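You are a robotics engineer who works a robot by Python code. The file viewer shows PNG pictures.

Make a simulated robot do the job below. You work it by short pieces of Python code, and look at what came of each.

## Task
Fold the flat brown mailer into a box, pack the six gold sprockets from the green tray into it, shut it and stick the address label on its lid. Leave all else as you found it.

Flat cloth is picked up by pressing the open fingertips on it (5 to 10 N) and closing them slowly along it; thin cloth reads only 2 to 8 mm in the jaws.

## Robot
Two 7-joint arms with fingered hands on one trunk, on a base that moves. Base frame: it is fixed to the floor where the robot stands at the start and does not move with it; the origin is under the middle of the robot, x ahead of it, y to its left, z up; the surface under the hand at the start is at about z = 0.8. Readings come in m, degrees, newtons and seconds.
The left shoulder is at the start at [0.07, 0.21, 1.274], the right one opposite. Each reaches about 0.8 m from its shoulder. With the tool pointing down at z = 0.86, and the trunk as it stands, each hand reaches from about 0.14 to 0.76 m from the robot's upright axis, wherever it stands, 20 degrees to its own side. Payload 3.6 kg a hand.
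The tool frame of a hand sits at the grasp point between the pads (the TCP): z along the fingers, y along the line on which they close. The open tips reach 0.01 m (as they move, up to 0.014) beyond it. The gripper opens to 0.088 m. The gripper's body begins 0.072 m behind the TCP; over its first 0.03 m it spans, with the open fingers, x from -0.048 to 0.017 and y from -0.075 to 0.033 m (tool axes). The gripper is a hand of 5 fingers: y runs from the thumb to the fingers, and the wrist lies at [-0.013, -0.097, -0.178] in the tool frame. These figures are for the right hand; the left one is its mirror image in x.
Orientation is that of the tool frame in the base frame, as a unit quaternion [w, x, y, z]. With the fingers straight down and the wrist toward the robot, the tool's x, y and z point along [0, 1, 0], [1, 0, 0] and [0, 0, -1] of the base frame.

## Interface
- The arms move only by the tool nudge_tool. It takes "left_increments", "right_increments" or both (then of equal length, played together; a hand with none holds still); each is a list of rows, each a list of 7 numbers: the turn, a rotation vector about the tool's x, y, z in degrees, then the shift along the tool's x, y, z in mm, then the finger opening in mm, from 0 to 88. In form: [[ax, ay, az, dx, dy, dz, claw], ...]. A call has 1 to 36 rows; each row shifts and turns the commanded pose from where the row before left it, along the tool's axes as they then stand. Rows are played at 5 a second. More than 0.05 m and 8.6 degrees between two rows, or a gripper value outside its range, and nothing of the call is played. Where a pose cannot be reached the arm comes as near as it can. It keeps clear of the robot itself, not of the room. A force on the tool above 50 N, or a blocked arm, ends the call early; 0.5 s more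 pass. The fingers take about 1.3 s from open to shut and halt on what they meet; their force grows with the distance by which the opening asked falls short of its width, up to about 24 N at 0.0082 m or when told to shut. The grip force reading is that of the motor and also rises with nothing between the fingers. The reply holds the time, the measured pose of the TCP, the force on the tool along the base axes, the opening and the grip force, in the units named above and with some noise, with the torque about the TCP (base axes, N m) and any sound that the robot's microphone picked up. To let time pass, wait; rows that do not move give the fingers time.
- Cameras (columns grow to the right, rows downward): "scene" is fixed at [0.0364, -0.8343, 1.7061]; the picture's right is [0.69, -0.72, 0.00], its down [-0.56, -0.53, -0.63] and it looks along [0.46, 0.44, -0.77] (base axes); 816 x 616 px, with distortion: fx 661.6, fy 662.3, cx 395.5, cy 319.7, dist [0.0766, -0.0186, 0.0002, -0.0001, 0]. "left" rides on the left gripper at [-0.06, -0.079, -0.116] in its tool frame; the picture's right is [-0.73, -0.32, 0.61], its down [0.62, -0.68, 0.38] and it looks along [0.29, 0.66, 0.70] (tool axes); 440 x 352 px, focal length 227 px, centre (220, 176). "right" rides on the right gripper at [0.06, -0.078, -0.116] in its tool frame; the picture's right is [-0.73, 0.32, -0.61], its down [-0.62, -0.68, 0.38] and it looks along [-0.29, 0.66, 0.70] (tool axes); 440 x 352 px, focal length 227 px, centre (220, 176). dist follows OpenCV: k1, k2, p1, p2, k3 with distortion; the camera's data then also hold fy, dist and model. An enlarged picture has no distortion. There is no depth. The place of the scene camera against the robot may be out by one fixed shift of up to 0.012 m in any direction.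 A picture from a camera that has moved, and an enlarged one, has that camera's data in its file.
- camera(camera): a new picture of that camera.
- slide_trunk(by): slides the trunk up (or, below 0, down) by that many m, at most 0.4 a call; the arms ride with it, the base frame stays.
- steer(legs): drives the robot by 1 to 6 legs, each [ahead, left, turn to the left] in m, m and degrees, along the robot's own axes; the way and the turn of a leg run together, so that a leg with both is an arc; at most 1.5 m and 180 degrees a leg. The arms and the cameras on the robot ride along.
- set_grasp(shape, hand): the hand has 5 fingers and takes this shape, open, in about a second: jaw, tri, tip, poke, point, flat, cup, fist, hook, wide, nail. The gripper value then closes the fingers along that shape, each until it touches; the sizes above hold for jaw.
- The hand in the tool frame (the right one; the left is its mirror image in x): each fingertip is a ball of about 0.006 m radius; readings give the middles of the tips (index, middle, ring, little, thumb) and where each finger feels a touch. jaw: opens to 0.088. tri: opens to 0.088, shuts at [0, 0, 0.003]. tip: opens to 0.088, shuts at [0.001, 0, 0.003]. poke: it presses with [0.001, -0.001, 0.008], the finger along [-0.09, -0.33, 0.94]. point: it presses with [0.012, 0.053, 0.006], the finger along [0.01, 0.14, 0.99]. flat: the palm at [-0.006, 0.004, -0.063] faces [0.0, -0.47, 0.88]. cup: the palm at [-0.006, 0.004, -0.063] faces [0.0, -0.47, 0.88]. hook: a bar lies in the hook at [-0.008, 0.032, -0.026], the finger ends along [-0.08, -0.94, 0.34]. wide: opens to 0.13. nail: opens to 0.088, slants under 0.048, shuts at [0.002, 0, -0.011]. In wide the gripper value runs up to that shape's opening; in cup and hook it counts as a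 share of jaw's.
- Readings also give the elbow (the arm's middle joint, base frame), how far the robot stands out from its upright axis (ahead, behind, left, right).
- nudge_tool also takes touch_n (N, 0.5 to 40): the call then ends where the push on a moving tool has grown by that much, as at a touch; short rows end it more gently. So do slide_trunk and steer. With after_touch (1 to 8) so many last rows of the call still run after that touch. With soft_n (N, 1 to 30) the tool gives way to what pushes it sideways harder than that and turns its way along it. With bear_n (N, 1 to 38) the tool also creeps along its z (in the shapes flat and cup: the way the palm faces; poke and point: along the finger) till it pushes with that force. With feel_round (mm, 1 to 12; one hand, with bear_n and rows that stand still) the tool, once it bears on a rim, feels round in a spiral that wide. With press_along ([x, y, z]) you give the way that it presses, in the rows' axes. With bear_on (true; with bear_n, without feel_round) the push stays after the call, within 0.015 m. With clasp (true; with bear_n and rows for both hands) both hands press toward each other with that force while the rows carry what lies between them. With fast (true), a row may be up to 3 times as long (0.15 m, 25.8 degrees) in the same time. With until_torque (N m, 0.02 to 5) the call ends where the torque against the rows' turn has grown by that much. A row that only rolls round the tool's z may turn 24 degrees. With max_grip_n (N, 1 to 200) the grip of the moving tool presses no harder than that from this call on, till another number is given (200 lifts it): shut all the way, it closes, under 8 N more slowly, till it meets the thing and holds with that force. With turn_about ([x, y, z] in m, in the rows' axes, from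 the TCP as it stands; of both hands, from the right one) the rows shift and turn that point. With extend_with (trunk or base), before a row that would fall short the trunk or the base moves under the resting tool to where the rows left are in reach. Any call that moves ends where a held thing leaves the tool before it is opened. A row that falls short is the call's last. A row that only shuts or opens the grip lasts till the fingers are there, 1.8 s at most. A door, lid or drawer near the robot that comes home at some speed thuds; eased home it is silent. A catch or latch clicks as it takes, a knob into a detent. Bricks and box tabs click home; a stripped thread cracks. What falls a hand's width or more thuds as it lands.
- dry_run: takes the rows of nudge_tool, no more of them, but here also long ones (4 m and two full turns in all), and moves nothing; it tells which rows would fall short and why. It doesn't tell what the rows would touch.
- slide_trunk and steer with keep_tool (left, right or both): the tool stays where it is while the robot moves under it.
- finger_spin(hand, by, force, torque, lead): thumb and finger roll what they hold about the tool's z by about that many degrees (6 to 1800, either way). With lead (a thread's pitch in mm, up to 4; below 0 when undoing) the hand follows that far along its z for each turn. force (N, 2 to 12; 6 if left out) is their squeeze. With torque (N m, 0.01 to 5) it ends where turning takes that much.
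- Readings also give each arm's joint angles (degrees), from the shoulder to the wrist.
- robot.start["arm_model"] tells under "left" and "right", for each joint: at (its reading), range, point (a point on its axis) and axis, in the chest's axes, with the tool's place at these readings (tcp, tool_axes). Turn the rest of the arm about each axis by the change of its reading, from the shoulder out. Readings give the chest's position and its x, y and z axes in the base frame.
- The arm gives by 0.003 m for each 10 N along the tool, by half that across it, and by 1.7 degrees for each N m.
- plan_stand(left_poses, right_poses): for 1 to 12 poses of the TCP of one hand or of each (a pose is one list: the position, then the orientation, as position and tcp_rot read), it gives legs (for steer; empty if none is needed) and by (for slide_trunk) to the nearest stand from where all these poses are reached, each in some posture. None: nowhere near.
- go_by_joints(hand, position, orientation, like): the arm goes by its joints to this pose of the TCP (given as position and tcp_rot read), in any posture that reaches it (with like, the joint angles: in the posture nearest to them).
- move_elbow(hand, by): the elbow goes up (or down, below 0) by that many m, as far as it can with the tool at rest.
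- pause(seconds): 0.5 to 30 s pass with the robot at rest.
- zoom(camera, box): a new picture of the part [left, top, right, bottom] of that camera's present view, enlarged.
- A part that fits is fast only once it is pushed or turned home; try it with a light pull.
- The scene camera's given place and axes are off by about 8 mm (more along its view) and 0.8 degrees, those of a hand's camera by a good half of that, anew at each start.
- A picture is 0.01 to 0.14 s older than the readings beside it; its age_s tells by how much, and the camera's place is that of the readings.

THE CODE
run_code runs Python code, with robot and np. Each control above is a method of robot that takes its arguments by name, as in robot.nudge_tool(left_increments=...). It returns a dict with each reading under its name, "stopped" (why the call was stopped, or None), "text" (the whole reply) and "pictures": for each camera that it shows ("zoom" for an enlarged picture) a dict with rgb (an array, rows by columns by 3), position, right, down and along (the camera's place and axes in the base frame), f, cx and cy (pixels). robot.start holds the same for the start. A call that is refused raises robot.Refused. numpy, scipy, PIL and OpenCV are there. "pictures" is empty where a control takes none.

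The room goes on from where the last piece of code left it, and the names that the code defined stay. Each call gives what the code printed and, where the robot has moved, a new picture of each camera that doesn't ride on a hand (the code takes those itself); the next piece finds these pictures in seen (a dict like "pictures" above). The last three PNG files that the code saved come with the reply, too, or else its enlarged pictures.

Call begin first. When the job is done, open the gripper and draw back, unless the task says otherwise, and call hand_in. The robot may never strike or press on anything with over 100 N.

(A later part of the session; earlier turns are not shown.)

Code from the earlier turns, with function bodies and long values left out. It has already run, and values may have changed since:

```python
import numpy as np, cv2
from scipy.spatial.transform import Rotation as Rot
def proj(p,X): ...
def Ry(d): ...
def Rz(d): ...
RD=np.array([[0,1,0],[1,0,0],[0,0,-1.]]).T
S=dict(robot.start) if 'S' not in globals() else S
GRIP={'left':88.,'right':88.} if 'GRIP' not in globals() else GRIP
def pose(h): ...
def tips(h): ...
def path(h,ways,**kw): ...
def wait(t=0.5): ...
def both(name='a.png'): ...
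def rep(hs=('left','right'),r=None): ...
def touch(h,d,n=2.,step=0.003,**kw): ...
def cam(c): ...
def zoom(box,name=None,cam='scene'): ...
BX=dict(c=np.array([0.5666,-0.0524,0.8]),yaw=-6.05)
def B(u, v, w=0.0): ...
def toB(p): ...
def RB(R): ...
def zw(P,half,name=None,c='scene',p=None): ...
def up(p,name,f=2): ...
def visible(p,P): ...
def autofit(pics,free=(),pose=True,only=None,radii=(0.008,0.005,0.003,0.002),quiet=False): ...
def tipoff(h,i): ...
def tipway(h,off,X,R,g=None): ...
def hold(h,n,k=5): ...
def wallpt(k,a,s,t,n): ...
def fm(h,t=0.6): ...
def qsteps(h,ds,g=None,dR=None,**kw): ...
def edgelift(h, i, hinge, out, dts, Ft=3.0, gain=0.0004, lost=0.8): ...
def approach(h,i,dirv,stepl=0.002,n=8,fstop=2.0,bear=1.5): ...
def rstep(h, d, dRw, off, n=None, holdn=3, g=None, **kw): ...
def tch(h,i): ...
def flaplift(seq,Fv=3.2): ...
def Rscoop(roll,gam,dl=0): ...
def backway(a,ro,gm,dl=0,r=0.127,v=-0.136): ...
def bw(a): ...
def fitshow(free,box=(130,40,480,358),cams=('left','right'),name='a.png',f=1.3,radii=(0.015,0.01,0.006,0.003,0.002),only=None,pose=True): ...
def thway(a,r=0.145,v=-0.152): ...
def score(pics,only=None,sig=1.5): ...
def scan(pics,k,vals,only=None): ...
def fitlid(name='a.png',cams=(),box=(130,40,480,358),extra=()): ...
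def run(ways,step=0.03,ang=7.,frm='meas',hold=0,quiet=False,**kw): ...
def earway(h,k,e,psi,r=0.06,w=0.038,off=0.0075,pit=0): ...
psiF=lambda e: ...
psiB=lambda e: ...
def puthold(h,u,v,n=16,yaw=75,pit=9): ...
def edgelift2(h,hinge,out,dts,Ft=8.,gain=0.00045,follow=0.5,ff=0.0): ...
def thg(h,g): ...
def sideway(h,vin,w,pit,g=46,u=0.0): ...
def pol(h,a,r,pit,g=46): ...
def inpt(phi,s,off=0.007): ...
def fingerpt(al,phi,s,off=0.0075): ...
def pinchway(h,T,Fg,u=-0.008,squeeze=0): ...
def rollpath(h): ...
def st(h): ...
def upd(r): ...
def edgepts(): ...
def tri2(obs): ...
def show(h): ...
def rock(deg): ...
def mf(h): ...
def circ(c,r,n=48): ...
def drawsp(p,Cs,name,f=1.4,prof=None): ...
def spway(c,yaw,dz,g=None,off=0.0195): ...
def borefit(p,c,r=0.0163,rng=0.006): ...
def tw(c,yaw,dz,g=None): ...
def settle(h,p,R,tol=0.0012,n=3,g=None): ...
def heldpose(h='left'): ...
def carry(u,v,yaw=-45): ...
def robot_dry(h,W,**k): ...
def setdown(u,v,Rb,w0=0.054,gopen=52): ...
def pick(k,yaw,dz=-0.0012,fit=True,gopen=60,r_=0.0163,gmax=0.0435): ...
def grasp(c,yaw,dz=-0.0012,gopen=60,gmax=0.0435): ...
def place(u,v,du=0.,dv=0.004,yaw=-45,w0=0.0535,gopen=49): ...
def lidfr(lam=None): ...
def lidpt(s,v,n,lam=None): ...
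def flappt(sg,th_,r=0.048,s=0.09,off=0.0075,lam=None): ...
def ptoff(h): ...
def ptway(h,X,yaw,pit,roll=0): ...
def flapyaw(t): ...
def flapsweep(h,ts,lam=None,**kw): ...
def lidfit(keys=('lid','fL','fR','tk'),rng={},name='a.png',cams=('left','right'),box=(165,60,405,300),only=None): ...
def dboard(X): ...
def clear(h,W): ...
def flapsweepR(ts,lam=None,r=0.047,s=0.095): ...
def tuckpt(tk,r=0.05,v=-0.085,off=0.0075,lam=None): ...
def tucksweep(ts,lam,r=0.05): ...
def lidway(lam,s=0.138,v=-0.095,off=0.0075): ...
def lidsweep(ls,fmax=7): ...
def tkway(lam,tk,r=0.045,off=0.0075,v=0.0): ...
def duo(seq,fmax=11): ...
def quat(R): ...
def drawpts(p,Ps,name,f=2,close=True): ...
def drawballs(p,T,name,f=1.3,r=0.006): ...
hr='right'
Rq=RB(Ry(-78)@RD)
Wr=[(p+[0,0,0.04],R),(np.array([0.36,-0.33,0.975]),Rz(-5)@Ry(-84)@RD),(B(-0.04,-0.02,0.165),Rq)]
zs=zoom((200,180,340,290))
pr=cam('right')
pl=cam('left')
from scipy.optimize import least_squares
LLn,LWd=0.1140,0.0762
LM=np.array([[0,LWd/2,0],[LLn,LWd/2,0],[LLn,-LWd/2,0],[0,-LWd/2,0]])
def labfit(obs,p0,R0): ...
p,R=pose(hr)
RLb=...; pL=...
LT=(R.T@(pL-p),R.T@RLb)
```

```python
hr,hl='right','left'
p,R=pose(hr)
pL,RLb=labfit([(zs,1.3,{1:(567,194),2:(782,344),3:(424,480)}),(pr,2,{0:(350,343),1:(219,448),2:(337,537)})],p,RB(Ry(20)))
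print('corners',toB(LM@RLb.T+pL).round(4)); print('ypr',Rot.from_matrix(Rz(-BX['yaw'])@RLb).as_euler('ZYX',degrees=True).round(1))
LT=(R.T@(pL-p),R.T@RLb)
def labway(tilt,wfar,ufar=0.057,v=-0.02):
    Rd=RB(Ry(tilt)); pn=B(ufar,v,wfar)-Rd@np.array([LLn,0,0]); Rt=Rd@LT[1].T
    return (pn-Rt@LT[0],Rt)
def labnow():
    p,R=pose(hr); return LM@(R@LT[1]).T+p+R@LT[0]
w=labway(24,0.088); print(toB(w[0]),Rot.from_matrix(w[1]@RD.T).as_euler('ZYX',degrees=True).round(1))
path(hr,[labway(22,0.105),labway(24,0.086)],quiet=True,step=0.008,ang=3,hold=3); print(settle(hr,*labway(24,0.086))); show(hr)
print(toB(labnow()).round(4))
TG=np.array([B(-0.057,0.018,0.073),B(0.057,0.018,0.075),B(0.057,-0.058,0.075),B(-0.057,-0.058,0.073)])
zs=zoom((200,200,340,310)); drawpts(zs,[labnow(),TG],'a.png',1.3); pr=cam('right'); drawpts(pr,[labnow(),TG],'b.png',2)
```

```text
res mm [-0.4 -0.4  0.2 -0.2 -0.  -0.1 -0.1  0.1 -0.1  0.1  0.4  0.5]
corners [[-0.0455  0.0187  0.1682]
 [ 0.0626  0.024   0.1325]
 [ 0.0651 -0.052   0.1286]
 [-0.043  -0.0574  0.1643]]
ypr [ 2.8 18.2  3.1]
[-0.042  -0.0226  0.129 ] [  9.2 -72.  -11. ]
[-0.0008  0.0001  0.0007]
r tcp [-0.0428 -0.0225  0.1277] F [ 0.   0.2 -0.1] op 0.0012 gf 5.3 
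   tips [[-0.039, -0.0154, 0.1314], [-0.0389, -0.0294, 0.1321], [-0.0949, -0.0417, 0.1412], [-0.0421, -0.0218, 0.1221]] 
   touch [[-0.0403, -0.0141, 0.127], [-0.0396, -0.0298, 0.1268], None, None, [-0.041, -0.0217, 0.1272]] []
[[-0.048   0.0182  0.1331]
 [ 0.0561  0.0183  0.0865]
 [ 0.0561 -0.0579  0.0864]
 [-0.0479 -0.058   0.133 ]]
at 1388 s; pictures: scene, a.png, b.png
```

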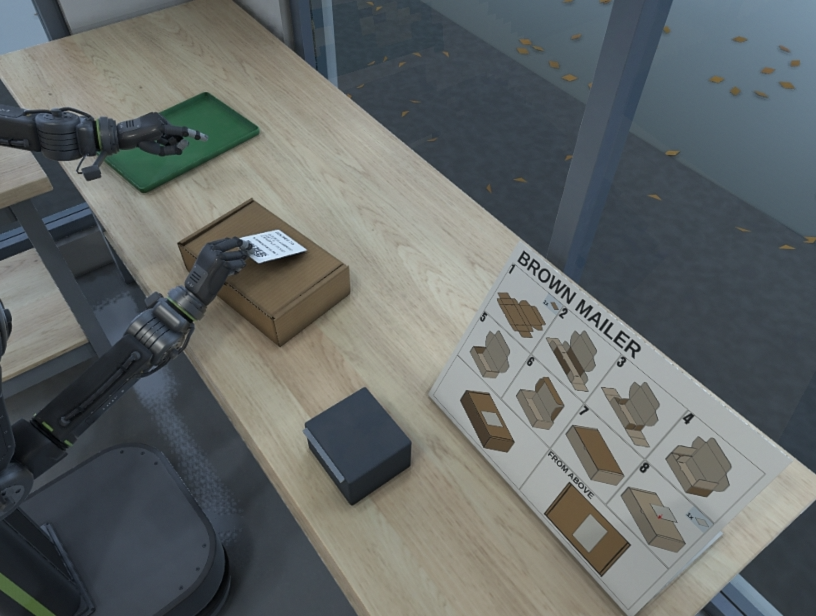

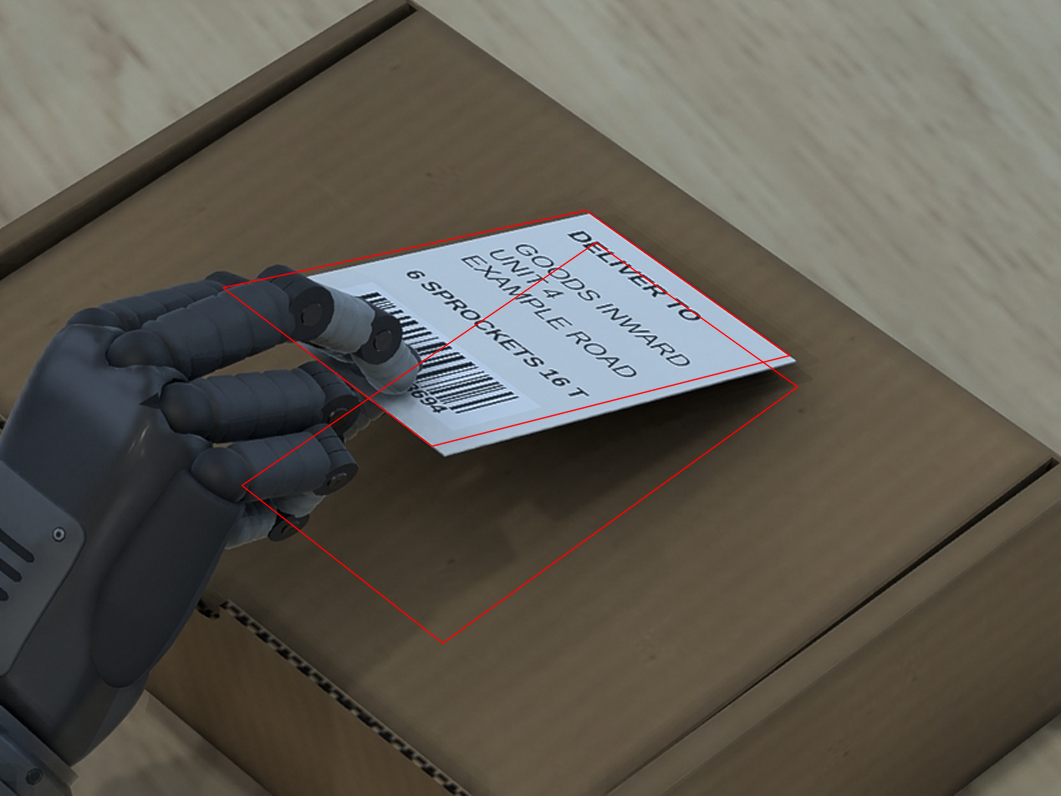

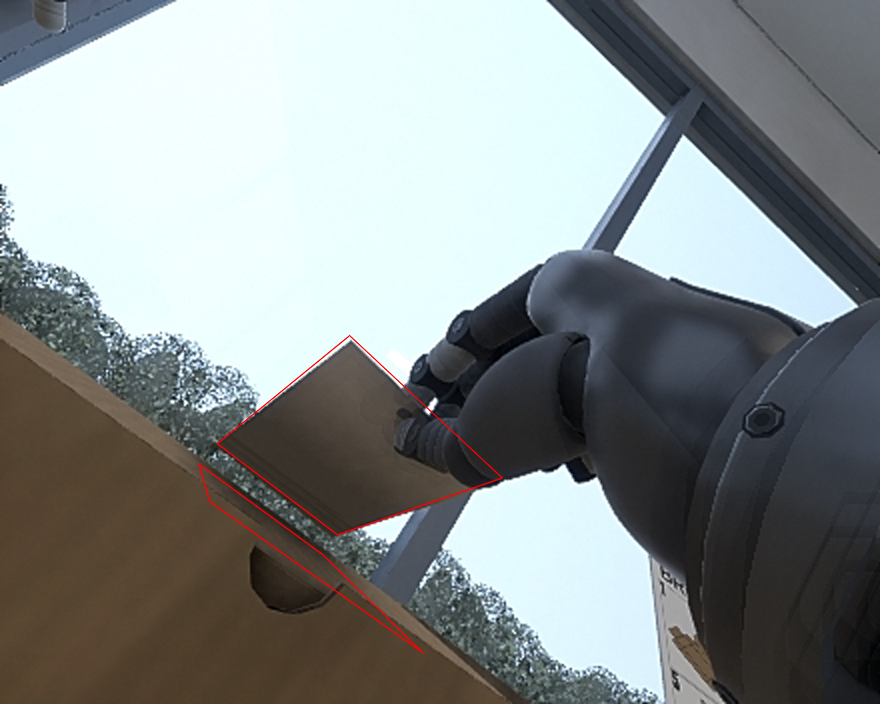

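```python
import inspect
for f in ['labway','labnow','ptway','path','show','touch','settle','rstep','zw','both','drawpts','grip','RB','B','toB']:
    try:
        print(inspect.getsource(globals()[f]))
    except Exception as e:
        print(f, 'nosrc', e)
show(hr); show(hl)
print(labnow())
```

```text
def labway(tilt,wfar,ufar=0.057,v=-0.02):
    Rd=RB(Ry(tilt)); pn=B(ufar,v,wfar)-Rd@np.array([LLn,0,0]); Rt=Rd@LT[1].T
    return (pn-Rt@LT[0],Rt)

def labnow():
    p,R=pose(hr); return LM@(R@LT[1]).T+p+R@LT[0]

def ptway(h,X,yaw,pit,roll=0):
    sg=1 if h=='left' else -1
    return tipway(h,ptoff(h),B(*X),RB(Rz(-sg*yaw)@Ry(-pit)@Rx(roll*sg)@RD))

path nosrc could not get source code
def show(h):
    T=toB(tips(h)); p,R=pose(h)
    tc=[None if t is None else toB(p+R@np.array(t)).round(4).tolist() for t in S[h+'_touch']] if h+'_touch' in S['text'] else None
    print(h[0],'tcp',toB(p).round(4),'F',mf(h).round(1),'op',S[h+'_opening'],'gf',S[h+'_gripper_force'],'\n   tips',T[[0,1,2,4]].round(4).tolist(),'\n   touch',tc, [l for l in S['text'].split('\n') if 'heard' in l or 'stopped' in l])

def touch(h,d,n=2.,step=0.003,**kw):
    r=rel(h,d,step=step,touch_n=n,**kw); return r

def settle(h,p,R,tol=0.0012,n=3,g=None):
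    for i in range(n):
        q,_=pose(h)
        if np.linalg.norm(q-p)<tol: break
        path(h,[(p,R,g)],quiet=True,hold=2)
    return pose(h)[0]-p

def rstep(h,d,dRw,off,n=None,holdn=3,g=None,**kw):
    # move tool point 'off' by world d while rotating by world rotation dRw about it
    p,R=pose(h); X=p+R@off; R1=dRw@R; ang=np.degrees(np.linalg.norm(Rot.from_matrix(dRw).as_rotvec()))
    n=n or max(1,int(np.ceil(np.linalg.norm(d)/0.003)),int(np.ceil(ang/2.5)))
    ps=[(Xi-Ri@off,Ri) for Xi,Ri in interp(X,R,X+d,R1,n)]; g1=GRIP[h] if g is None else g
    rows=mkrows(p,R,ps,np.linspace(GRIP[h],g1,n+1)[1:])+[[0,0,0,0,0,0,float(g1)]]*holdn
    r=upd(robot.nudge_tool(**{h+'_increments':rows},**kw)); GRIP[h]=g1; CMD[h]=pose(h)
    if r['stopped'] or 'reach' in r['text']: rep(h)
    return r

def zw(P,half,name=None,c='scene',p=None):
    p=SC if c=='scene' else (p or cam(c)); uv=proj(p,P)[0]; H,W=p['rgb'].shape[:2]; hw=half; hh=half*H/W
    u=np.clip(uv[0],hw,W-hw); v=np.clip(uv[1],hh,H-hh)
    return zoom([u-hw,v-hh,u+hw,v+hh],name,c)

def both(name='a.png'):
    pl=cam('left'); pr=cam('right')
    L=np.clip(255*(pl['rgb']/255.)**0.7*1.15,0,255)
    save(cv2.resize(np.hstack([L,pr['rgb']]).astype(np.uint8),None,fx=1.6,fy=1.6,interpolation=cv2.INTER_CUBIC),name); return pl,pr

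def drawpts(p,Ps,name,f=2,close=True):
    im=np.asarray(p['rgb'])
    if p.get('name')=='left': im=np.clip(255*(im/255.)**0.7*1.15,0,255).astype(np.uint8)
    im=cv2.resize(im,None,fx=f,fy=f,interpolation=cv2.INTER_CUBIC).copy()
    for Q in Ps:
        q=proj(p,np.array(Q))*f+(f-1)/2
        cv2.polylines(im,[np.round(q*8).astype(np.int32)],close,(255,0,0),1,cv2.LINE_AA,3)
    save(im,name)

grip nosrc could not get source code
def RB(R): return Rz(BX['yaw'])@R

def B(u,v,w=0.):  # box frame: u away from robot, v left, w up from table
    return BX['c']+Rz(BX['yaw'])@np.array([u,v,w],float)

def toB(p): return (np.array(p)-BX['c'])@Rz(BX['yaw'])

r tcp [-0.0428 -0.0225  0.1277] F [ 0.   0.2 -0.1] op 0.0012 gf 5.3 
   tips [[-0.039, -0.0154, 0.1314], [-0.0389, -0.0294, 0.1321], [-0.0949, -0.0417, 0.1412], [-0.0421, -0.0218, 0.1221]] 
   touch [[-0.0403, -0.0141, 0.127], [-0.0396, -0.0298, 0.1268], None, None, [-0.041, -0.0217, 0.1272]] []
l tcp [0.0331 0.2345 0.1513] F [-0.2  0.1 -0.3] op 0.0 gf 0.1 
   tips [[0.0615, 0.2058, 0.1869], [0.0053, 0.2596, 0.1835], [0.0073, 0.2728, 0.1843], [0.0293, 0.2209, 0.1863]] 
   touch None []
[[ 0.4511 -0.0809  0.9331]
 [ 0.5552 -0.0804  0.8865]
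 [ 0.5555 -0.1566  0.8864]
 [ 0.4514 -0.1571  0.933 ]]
at 1388 s; pictures: none, as the robot has not moved
```

```python
pl,pr=both('a.png')
z=zoom((190,190,360,320),'b.png')
z2=zw(np.array([0.6,-0.62,0.94]),110,'c.png')
print(ptoff('left'))
print(LT, LLn)
print(toB(labnow()))
```

```text
[-0.012  0.054 -0.002]
(array([ 0.0022,  0.0036, -0.0066]), array([[ 0.0472,  0.9979, -0.0437],
       [-0.1077,  0.0486,  0.993 ],
       [ 0.9931, -0.0422,  0.1098]])) 0.114
[[-0.048   0.0182  0.1331]
 [ 0.0561  0.0183  0.0865]
 [ 0.0561 -0.0579  0.0864]
 [-0.0479 -0.058   0.133 ]]
at 1388 s; pictures: a.png, b.png, c.png
```

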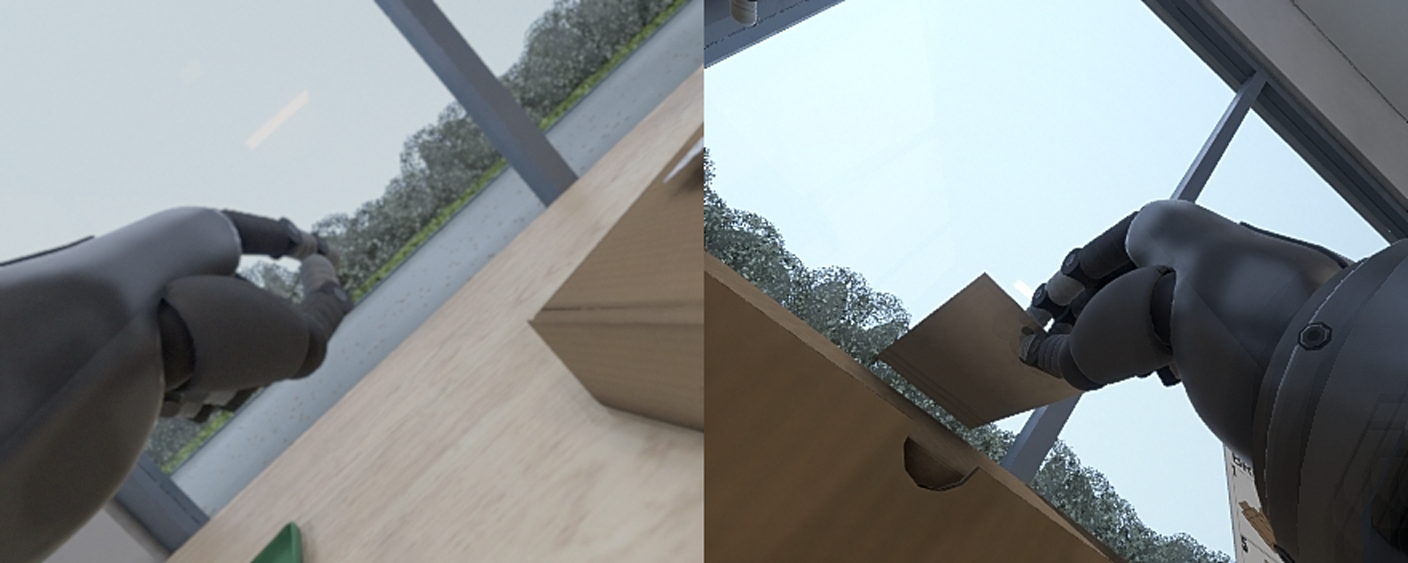

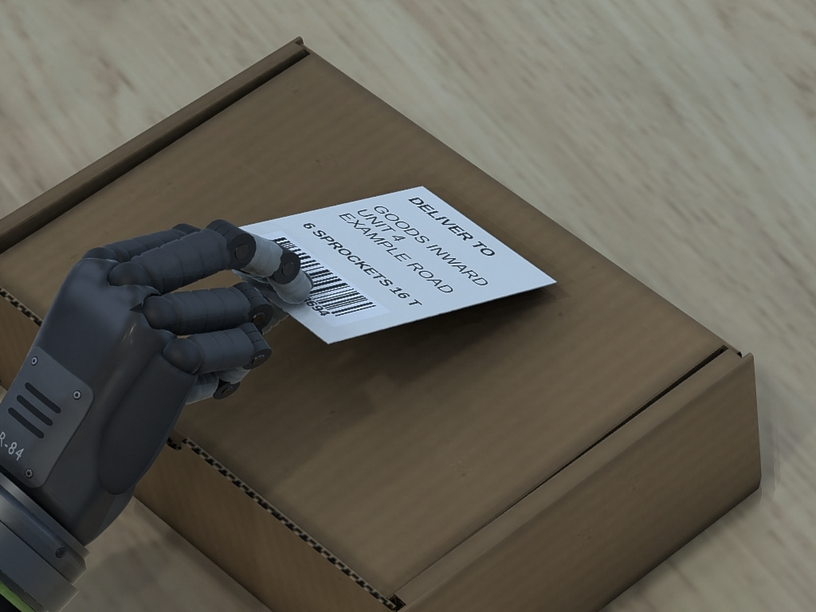

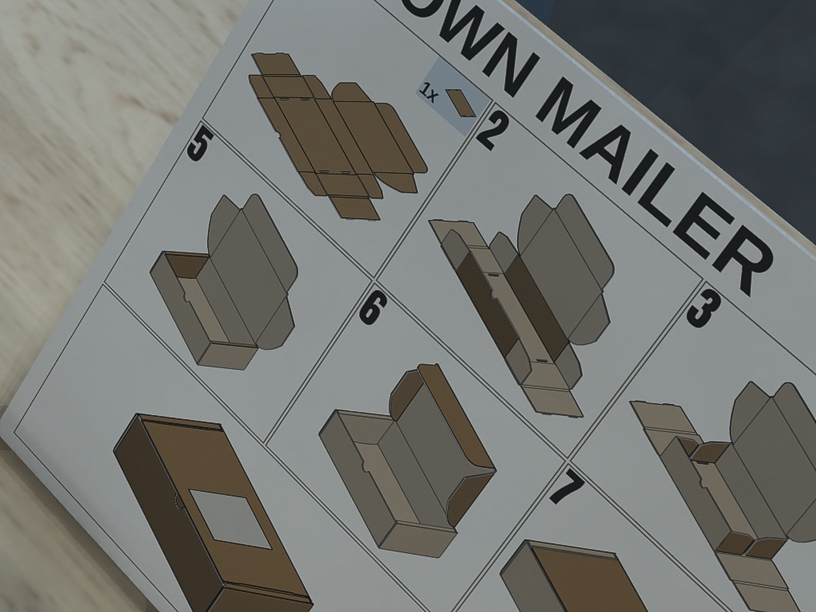

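```python
w1=labway(24,0.075)
print(robot_dry(hr,[w1])['text'][:400])
path(hr,[w1],step=0.002,ang=2,hold=3,touch_n=3)
show(hr)
print(toB(labnow()))
z=zoom((200,200,340,310),'b.png')
pr=cam('right'); up(pr,'a.png',2)
```

```text
every row is in reach
right fingertips at the last pose, as now bent (base frame): [[0.462, -0.114, 0.919], [0.462, -0.128, 0.92], [0.406, -0.14, 0.929], [0.401, -0.15, 0.93], [0.459, -0.121, 0.91]]
R p [ 0.458  -0.1205  0.9163] F [-0.4, 0.0, -0.8] op 0.0002 gf 4.9 J [-20  -1 -18 116  28  15 -41]
   stop: None | left_mean force: [0.3, 0.16, -0.12] ; right_mean force: [-0.31, 0.07, -0.12] ; right_touch: [[0.0066, 0.0005, 0.0031], [-0.0066, 0.0006, 0.0031], -, -, [0.0002, -0.0004, 0.0025]]
r tcp [-0.0412 -0.0214  0.1163] F [-0.3  0.1 -0.1] op 0.0002 gf 4.9 
   tips [[-0.0365, -0.014, 0.1208], [-0.0384, -0.0274, 0.1199], [-0.0933, -0.0406, 0.1298], [-0.0405, -0.0207, 0.1107]] 
   touch [[-0.038, -0.015, 0.1154], [-0.0383, -0.0281, 0.1163], None, None, [-0.039, -0.0214, 0.1151]] []
[[-0.0464  0.0193  0.1217]
 [ 0.0577  0.0194  0.0751]
 [ 0.0577 -0.0568  0.075 ]
 [-0.0463 -0.0569  0.1216]]
at 1390 s; pictures: scene, b.png, a.png
```

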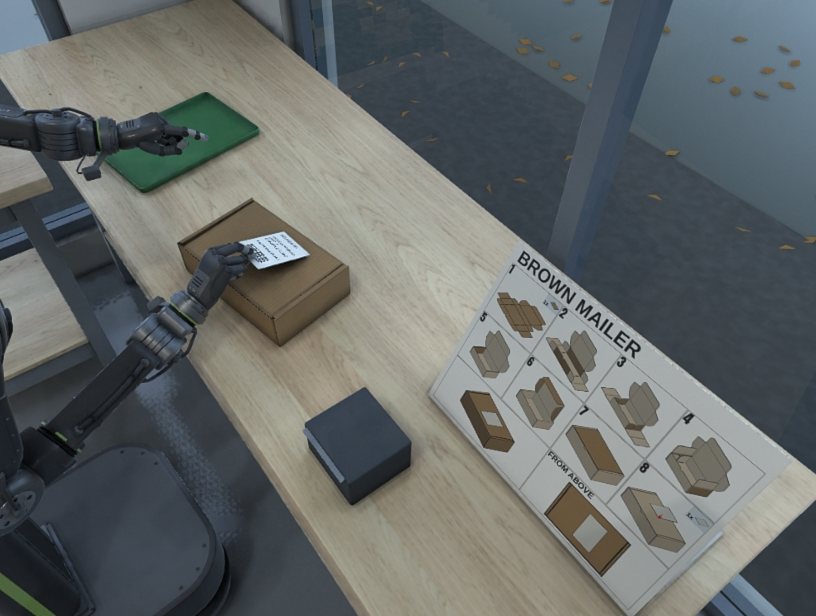

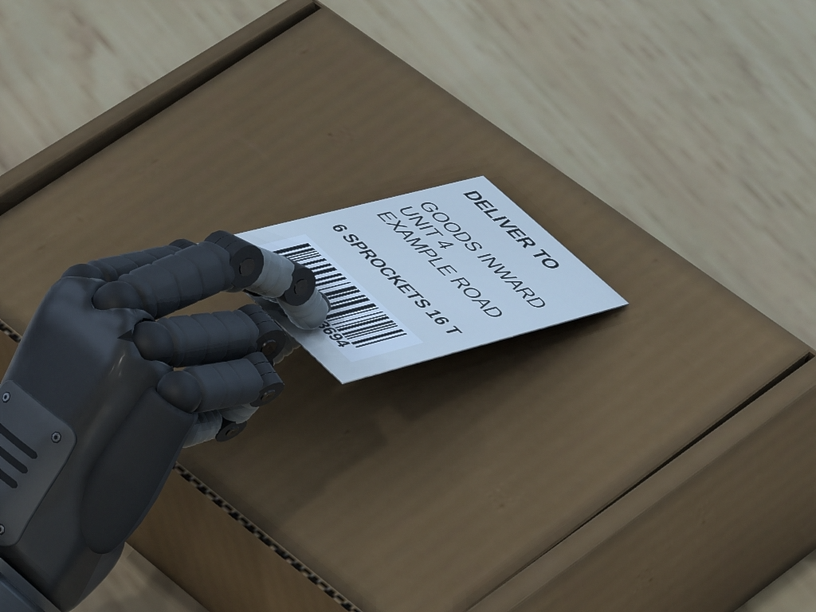

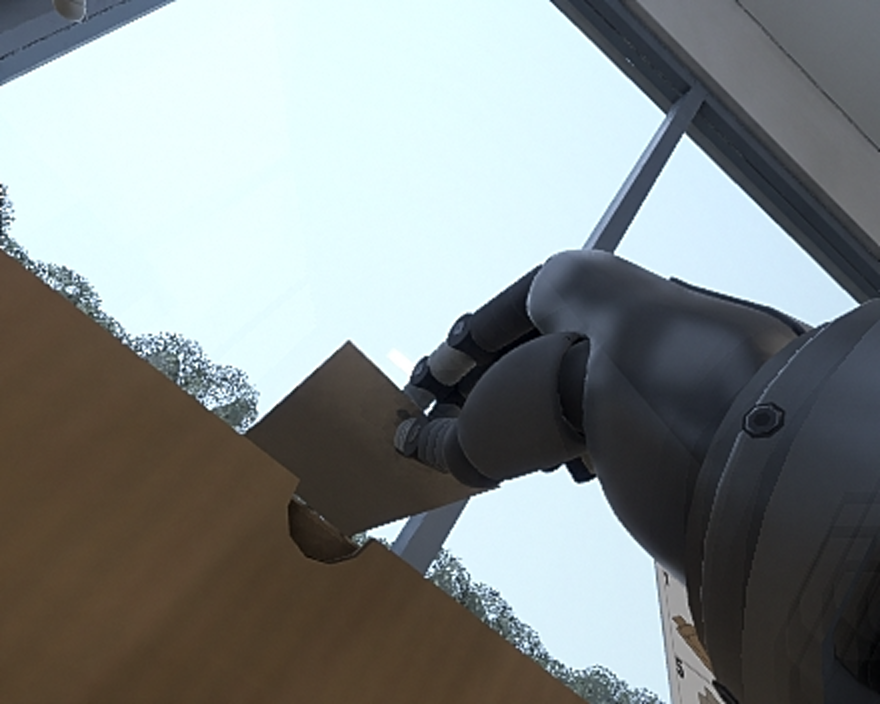

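```python
p,R=pose(hl)
print(((tips(hl)-p)@R).round(4))
for yaw,pit in [(55,20),(55,10),(65,10),(65,20),(75,10),(75,20),(45,10),(55,0)]:
    ws=[ptway(hl,(0.06,0.10,0.19),yaw,pit),ptway(hl,(0.046,-0.019,0.13),yaw,pit),ptway(hl,(0.046,-0.019,0.08),yaw,pit)]
    t=robot_dry(hl,ws)['text']
    pp,RR=ws[-1]
    T=toB(((tips(hl)-p)@R)@RR.T+pp)
    print(yaw,pit,t.split('\n')[0][:150],'\n   ',T.round(3).tolist(), 'cam',toB(pp+RR@np.array([-0.06,-0.079,-0.116])).round(3))
```

```text
[[-0.0106  0.0528 -0.0002]
 [ 0.0077 -0.0055 -0.0485]
 [ 0.02   -0.0086 -0.0524]
 [ 0.0302 -0.0086 -0.0559]
 [-0.0138  0.0261 -0.0235]]
Traceback (most recent call last):
  File "code187", line 6, in <module>
    pp,RR=ws[-1]
    ^^^^^
ValueError: too many values to unpack (expected 2)
at 1390 s; pictures: scene
```

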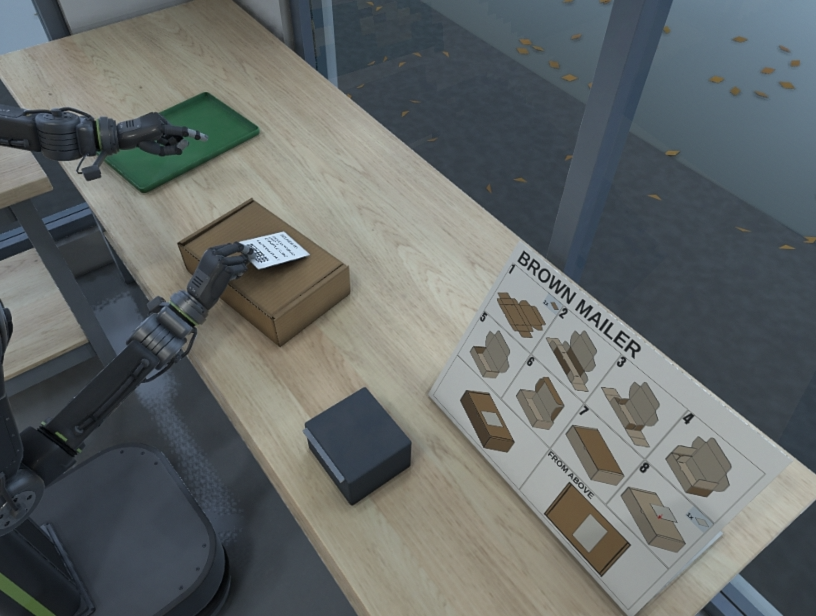

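```python
p,R=pose(hl)
for yaw,pit in [(55,20),(55,10),(65,10),(65,20),(75,10),(75,20),(45,10),(55,0)]:
    ws=[ptway(hl,(0.06,0.10,0.19),yaw,pit),ptway(hl,(0.046,-0.019,0.13),yaw,pit),ptway(hl,(0.046,-0.019,0.08),yaw,pit)]
    t=robot_dry(hl,ws)['text']
    pp,RR=ws[-1][:2]
    T=toB(((tips(hl)-p)@R)@RR.T+pp)
    print(yaw,pit,t.split('\n')[0][:150],'\n   ',T.round(3).tolist(), 'cam',toB(pp+RR@np.array([-0.06,-0.079,-0.116])).round(3))
print(ws[-1][2], GRIP)
```

```text
55 20 every row is in reach 
    [[0.047, -0.018, 0.078], [0.021, 0.051, 0.103], [0.029, 0.062, 0.106], [0.036, 0.068, 0.109], [0.025, 0.007, 0.091]] cam [-0.087  0.088  0.142]
55 10 every row is in reach 
    [[0.047, -0.017, 0.078], [0.024, 0.047, 0.115], [0.032, 0.057, 0.119], [0.04, 0.063, 0.122], [0.027, 0.006, 0.096]] cam [-0.08   0.077  0.169]
65 10 every row is in reach 
    [[0.047, -0.018, 0.078], [0.036, 0.05, 0.115], [0.045, 0.058, 0.119], [0.054, 0.063, 0.122], [0.031, 0.009, 0.096]] cam [-0.061  0.097  0.169]
65 20 every row is in reach 
    [[0.047, -0.018, 0.078], [0.034, 0.054, 0.103], [0.043, 0.063, 0.106], [0.052, 0.069, 0.109], [0.03, 0.011, 0.091]] cam [-0.067  0.109  0.142]
75 10 every row is in reach 
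    [[0.047, -0.018, 0.078], [0.048, 0.05, 0.115], [0.059, 0.057, 0.119], [0.068, 0.061, 0.122], [0.036, 0.011, 0.096]] cam [-0.039  0.114  0.169]
75 20 every row is in reach 
    [[0.047, -0.018, 0.078], [0.046, 0.055, 0.103], [0.057, 0.063, 0.106], [0.067, 0.067, 0.109], [0.036, 0.013, 0.091]] cam [-0.043  0.127  0.142]
45 10 every row is in reach 
    [[0.046, -0.017, 0.078], [0.013, 0.042, 0.115], [0.019, 0.053, 0.119], [0.026, 0.061, 0.122], [0.023, 0.002, 0.096]] cam [-0.095  0.054  0.169]
55 0 every row is in reach 
    [[0.046, -0.017, 0.078], [0.028, 0.041, 0.127], [0.036, 0.051, 0.13], [0.045, 0.056, 0.134], [0.029, 0.003, 0.101]] cam [-0.07   0.062  0.194]
None {'left': 88.0, 'right': 0.0}
at 1390 s; pictures: scene
```

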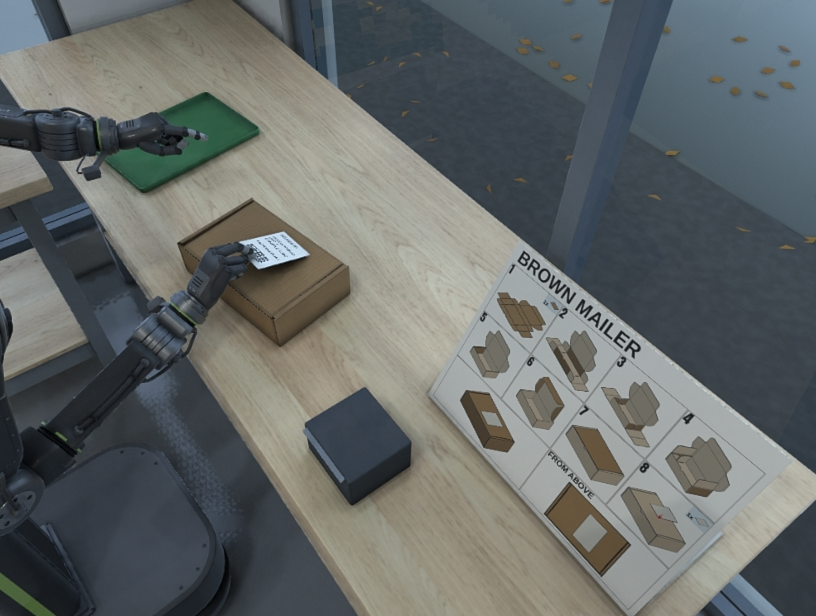

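```python
YW,PT=75,5
ws=[ptway(hl,(0.06,0.12,0.19),60,20),ptway(hl,(0.048,0.0,0.15),YW,PT),ptway(hl,(0.047,-0.019,0.112),YW,PT)]
print(robot_dry(hl,ws)['text'][:200])
path(hl,ws,step=0.012,ang=4,hold=3,touch_n=4)
show(hl); show(hr)
z=zoom((200,190,350,310),'b.png')
pl,pr=both('a.png')
```

```text
every row is in reach
left fingertips at the last pose, as now bent (base frame): [[0.547, -0.117, 0.909], [0.549, -0.051, 0.952], [0.56, -0.046, 0.956], [0.57, -0.042, 0.96], [0.536, -0.09, 0.93]]
L p [ 0.5425 -0.0636  0.9046] F [0.1, -0.1, -0.1] op 0.0 gf 0.1 J [ 82  29 -96  89  91 -39 -11]
   stop: None | left_mean force: [0.32, 0.12, 0.49] ; right_mean force: [-0.19, 0.16, 0.3] ; right_touch: [[0.0069, 0.0005, 0.0028], [-0.007, -0.0005, 0.0034], -, -, [-0.0002, -0.0001, 0.0029]]
l tcp [0.0434 0.0352 0.1046] F [0.3 0.1 0.5] op 0.0 gf 0.1 
   tips [[0.0467, -0.0184, 0.1094], [0.0487, 0.0466, 0.1524], [0.0597, 0.053, 0.156], [0.0364, 0.0085, 0.1303]] 
   touch None []
r tcp [-0.041  -0.0212  0.1165] F [-0.2  0.2  0.3] op 0.0001 gf 4.7 
   tips [[-0.0372, -0.0143, 0.1204], [-0.0382, -0.0272, 0.1201], [-0.0932, -0.0403, 0.1298], [-0.0409, -0.0219, 0.1113]] 
   touch [[-0.038, -0.0145, 0.1157], [-0.0381, -0.0284, 0.1155], None, None, [-0.0383, -0.0216, 0.1155]] []
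at 1400 s; pictures: scene, b.png, a.png
```

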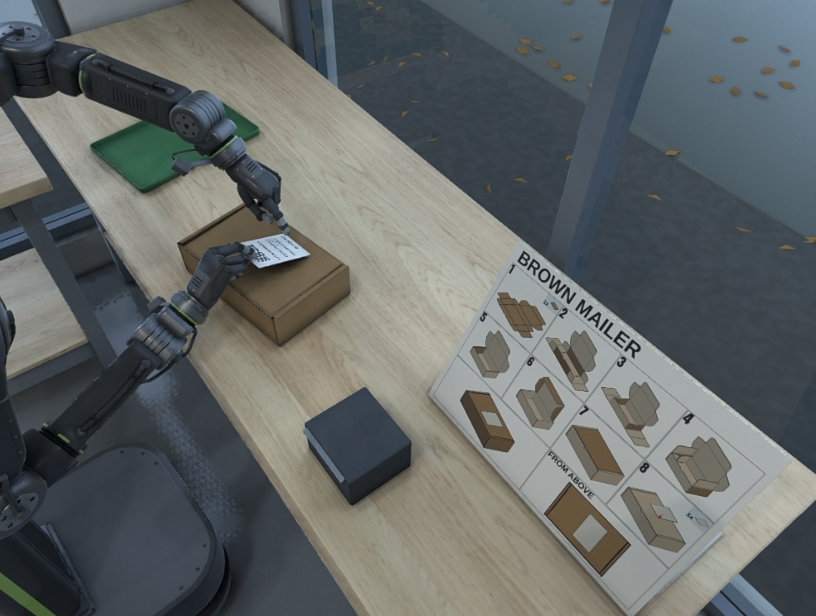

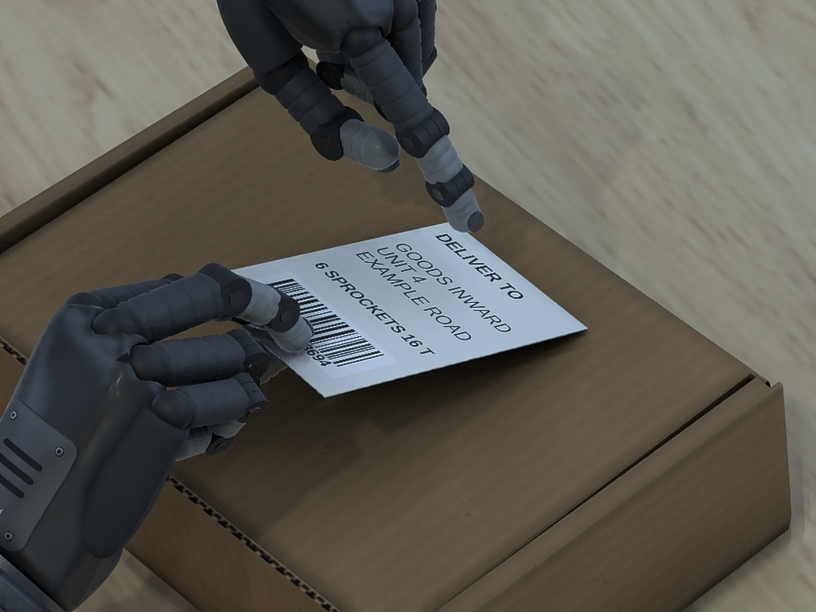

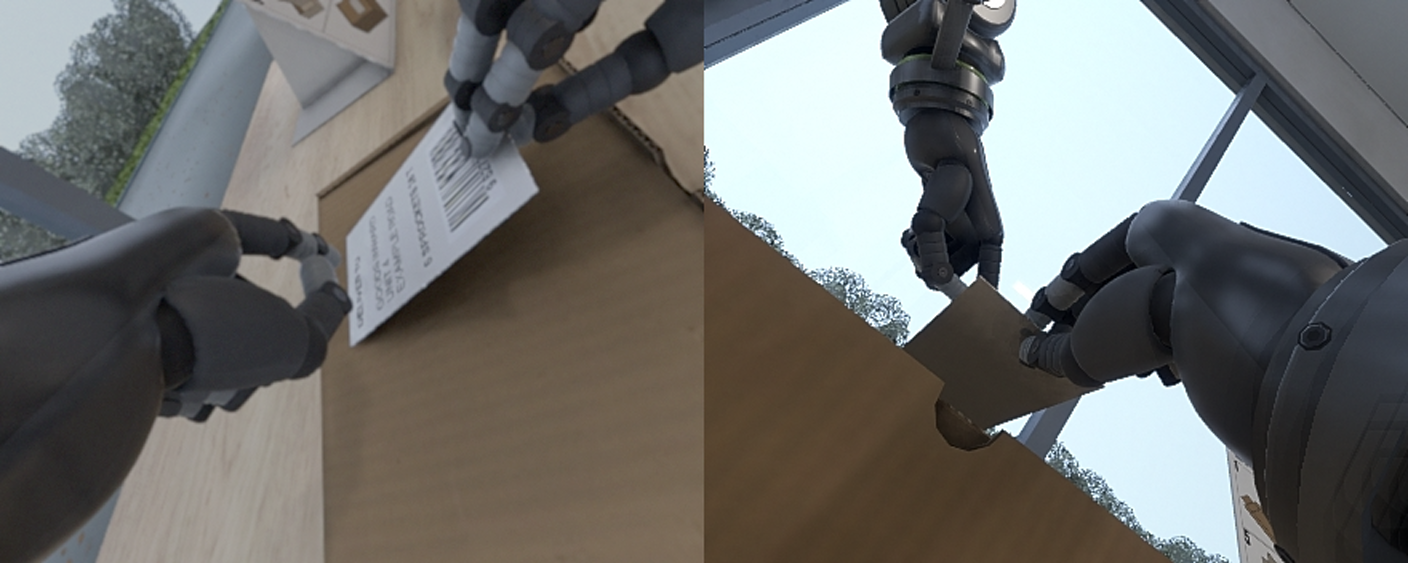

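```python
pl=cam('left'); pl['name']='left'
print(toB(np.array(TG)))
drawpts(pl,[labnow(),np.array(TG)],'a.png',3)
z=zoom((200,190,350,310),None)
drawpts(z,[labnow(),np.array(TG)],'b.png',1)
```

```text
[[-0.057  0.018  0.073]
 [ 0.057  0.018  0.075]
 [ 0.057 -0.058  0.075]
 [-0.057 -0.058  0.073]]
at 1400 s; pictures: a.png, b.png
```

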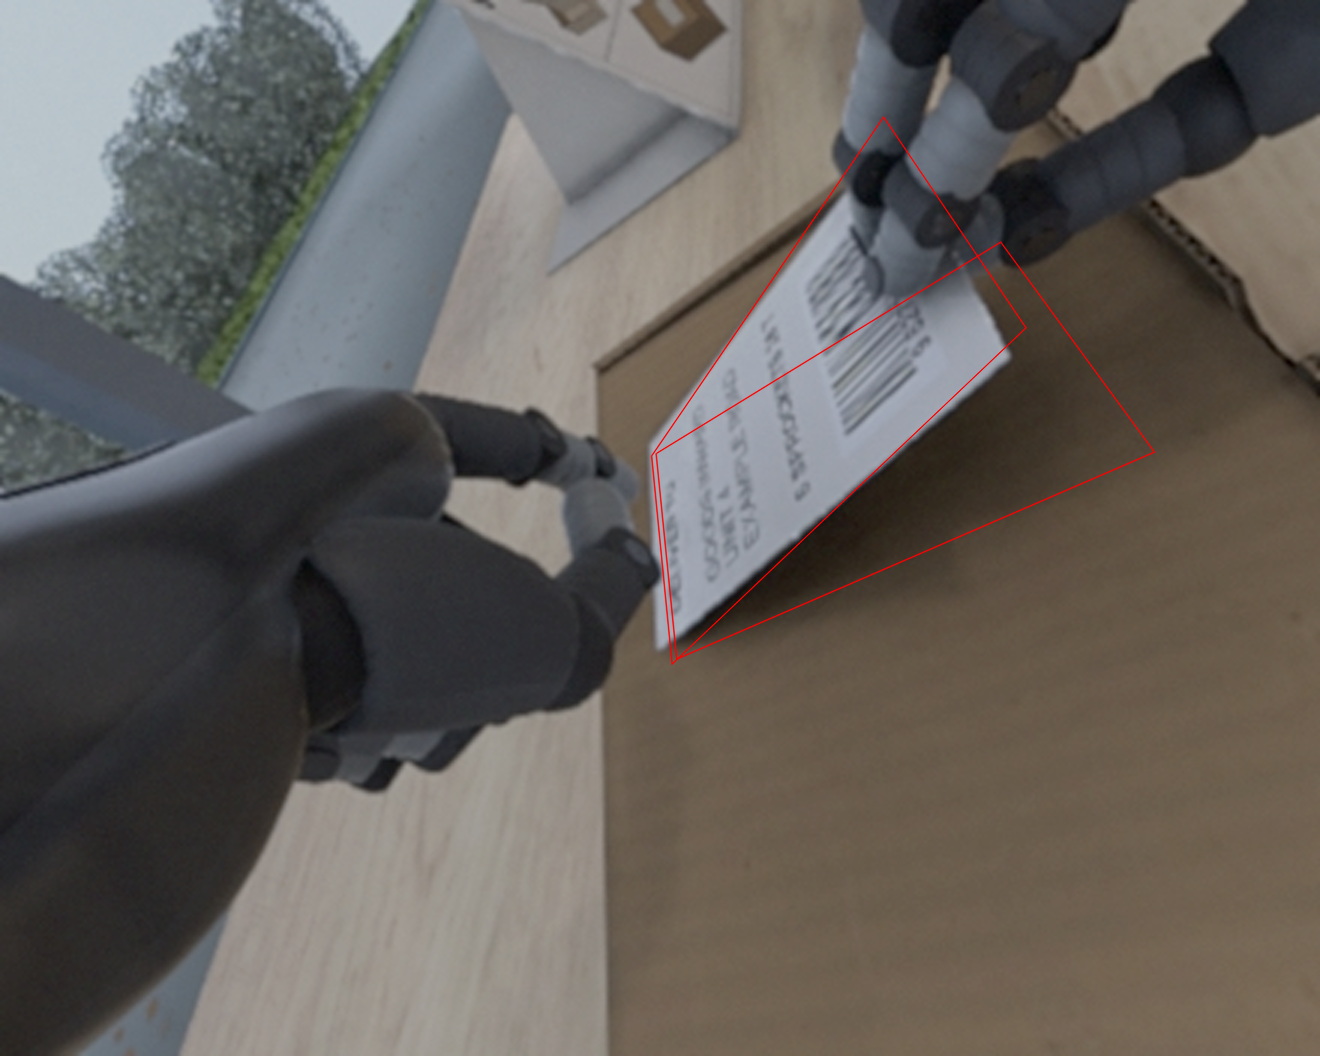

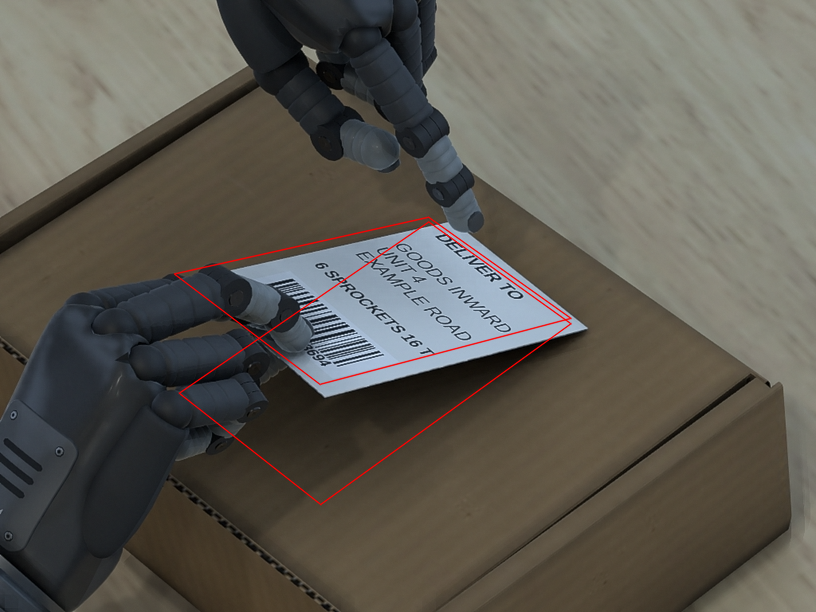

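```python
path(hl,[ptway(hl,(0.046,-0.019,0.094),YW,PT)],step=0.003,hold=2,touch_n=2,quiet=True)
show(hl)
r=touch(hl,np.array([0,0,-0.014]),n=1.2,step=0.001)
wait(0.5) if False else None
show(hl); show(hr)
z=zoom((200,190,350,310),'b.png')
pl,pr=both('a.png')
```

```text
l tcp [0.0451 0.0374 0.0872] F [ 0.  -0.1 -0.3] op 0.0 gf 0.1 
   tips [[0.0484, -0.0162, 0.092], [0.0498, 0.0487, 0.1351], [0.062, 0.0542, 0.1389], [0.0378, 0.0106, 0.1128]] 
   touch None []
L p [ 0.5433 -0.0621  0.8808] F [0.3, -0.6, -0.1] op 0.0805 gf 0.2 J [ 80  29 -96  88  89 -37 -12]
   stop: stopped in row 8 (left hand): the force on the tool changed by as much as was asked; the commanded pose now lies on the row's line, as far along as the tool got | left_touch: [[-0.0141, 0.0522, 0.0043], -, -, -, -] ; right_touch: [[0.0065, 0.0005, 0.0024], [-0.0071, 0.0001, 0.0034], -, -, [-0.0001, 0.0004, 0.0028]] ; stopped in row 8 (left hand): the force on the tool changed by as much as was asked; the commanded pose now lies on the row's line, as far along as the tool got
    left off target by [-0.0008 -0.0007  0.0076] 0.0 deg
l tcp [0.0442 0.0367 0.0808] F [ 0.3 -0.6 -0.1] op 0.0805 gf 0.2 
   tips [[0.0459, -0.0172, 0.0864], [0.049, 0.048, 0.1287], [0.0596, 0.0535, 0.1313], [0.037, 0.0099, 0.1064]] 
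   touch [[0.0442, -0.0176, 0.081], None, None, None, None] ["stopped in row 8 (left hand): the force on the tool changed by as much as was asked; the commanded pose now lies on the row's line, as far along as the tool got"]
r tcp [-0.0411 -0.0213  0.1165] F [ 0.   0.  -0.2] op 0.0001 gf 4.8 
   tips [[-0.0373, -0.0144, 0.1204], [-0.0383, -0.0273, 0.1201], [-0.0933, -0.0406, 0.1297], [-0.041, -0.022, 0.1112]] 
   touch [[-0.0386, -0.0149, 0.1159], [-0.038, -0.0286, 0.116], None, None, [-0.0384, -0.0215, 0.1161]] ["stopped in row 8 (left hand): the force on the tool changed by as much as was asked; the commanded pose now lies on the row's line, as far along as the tool got"]
at 1404 s; pictures: scene, b.png, a.png
```

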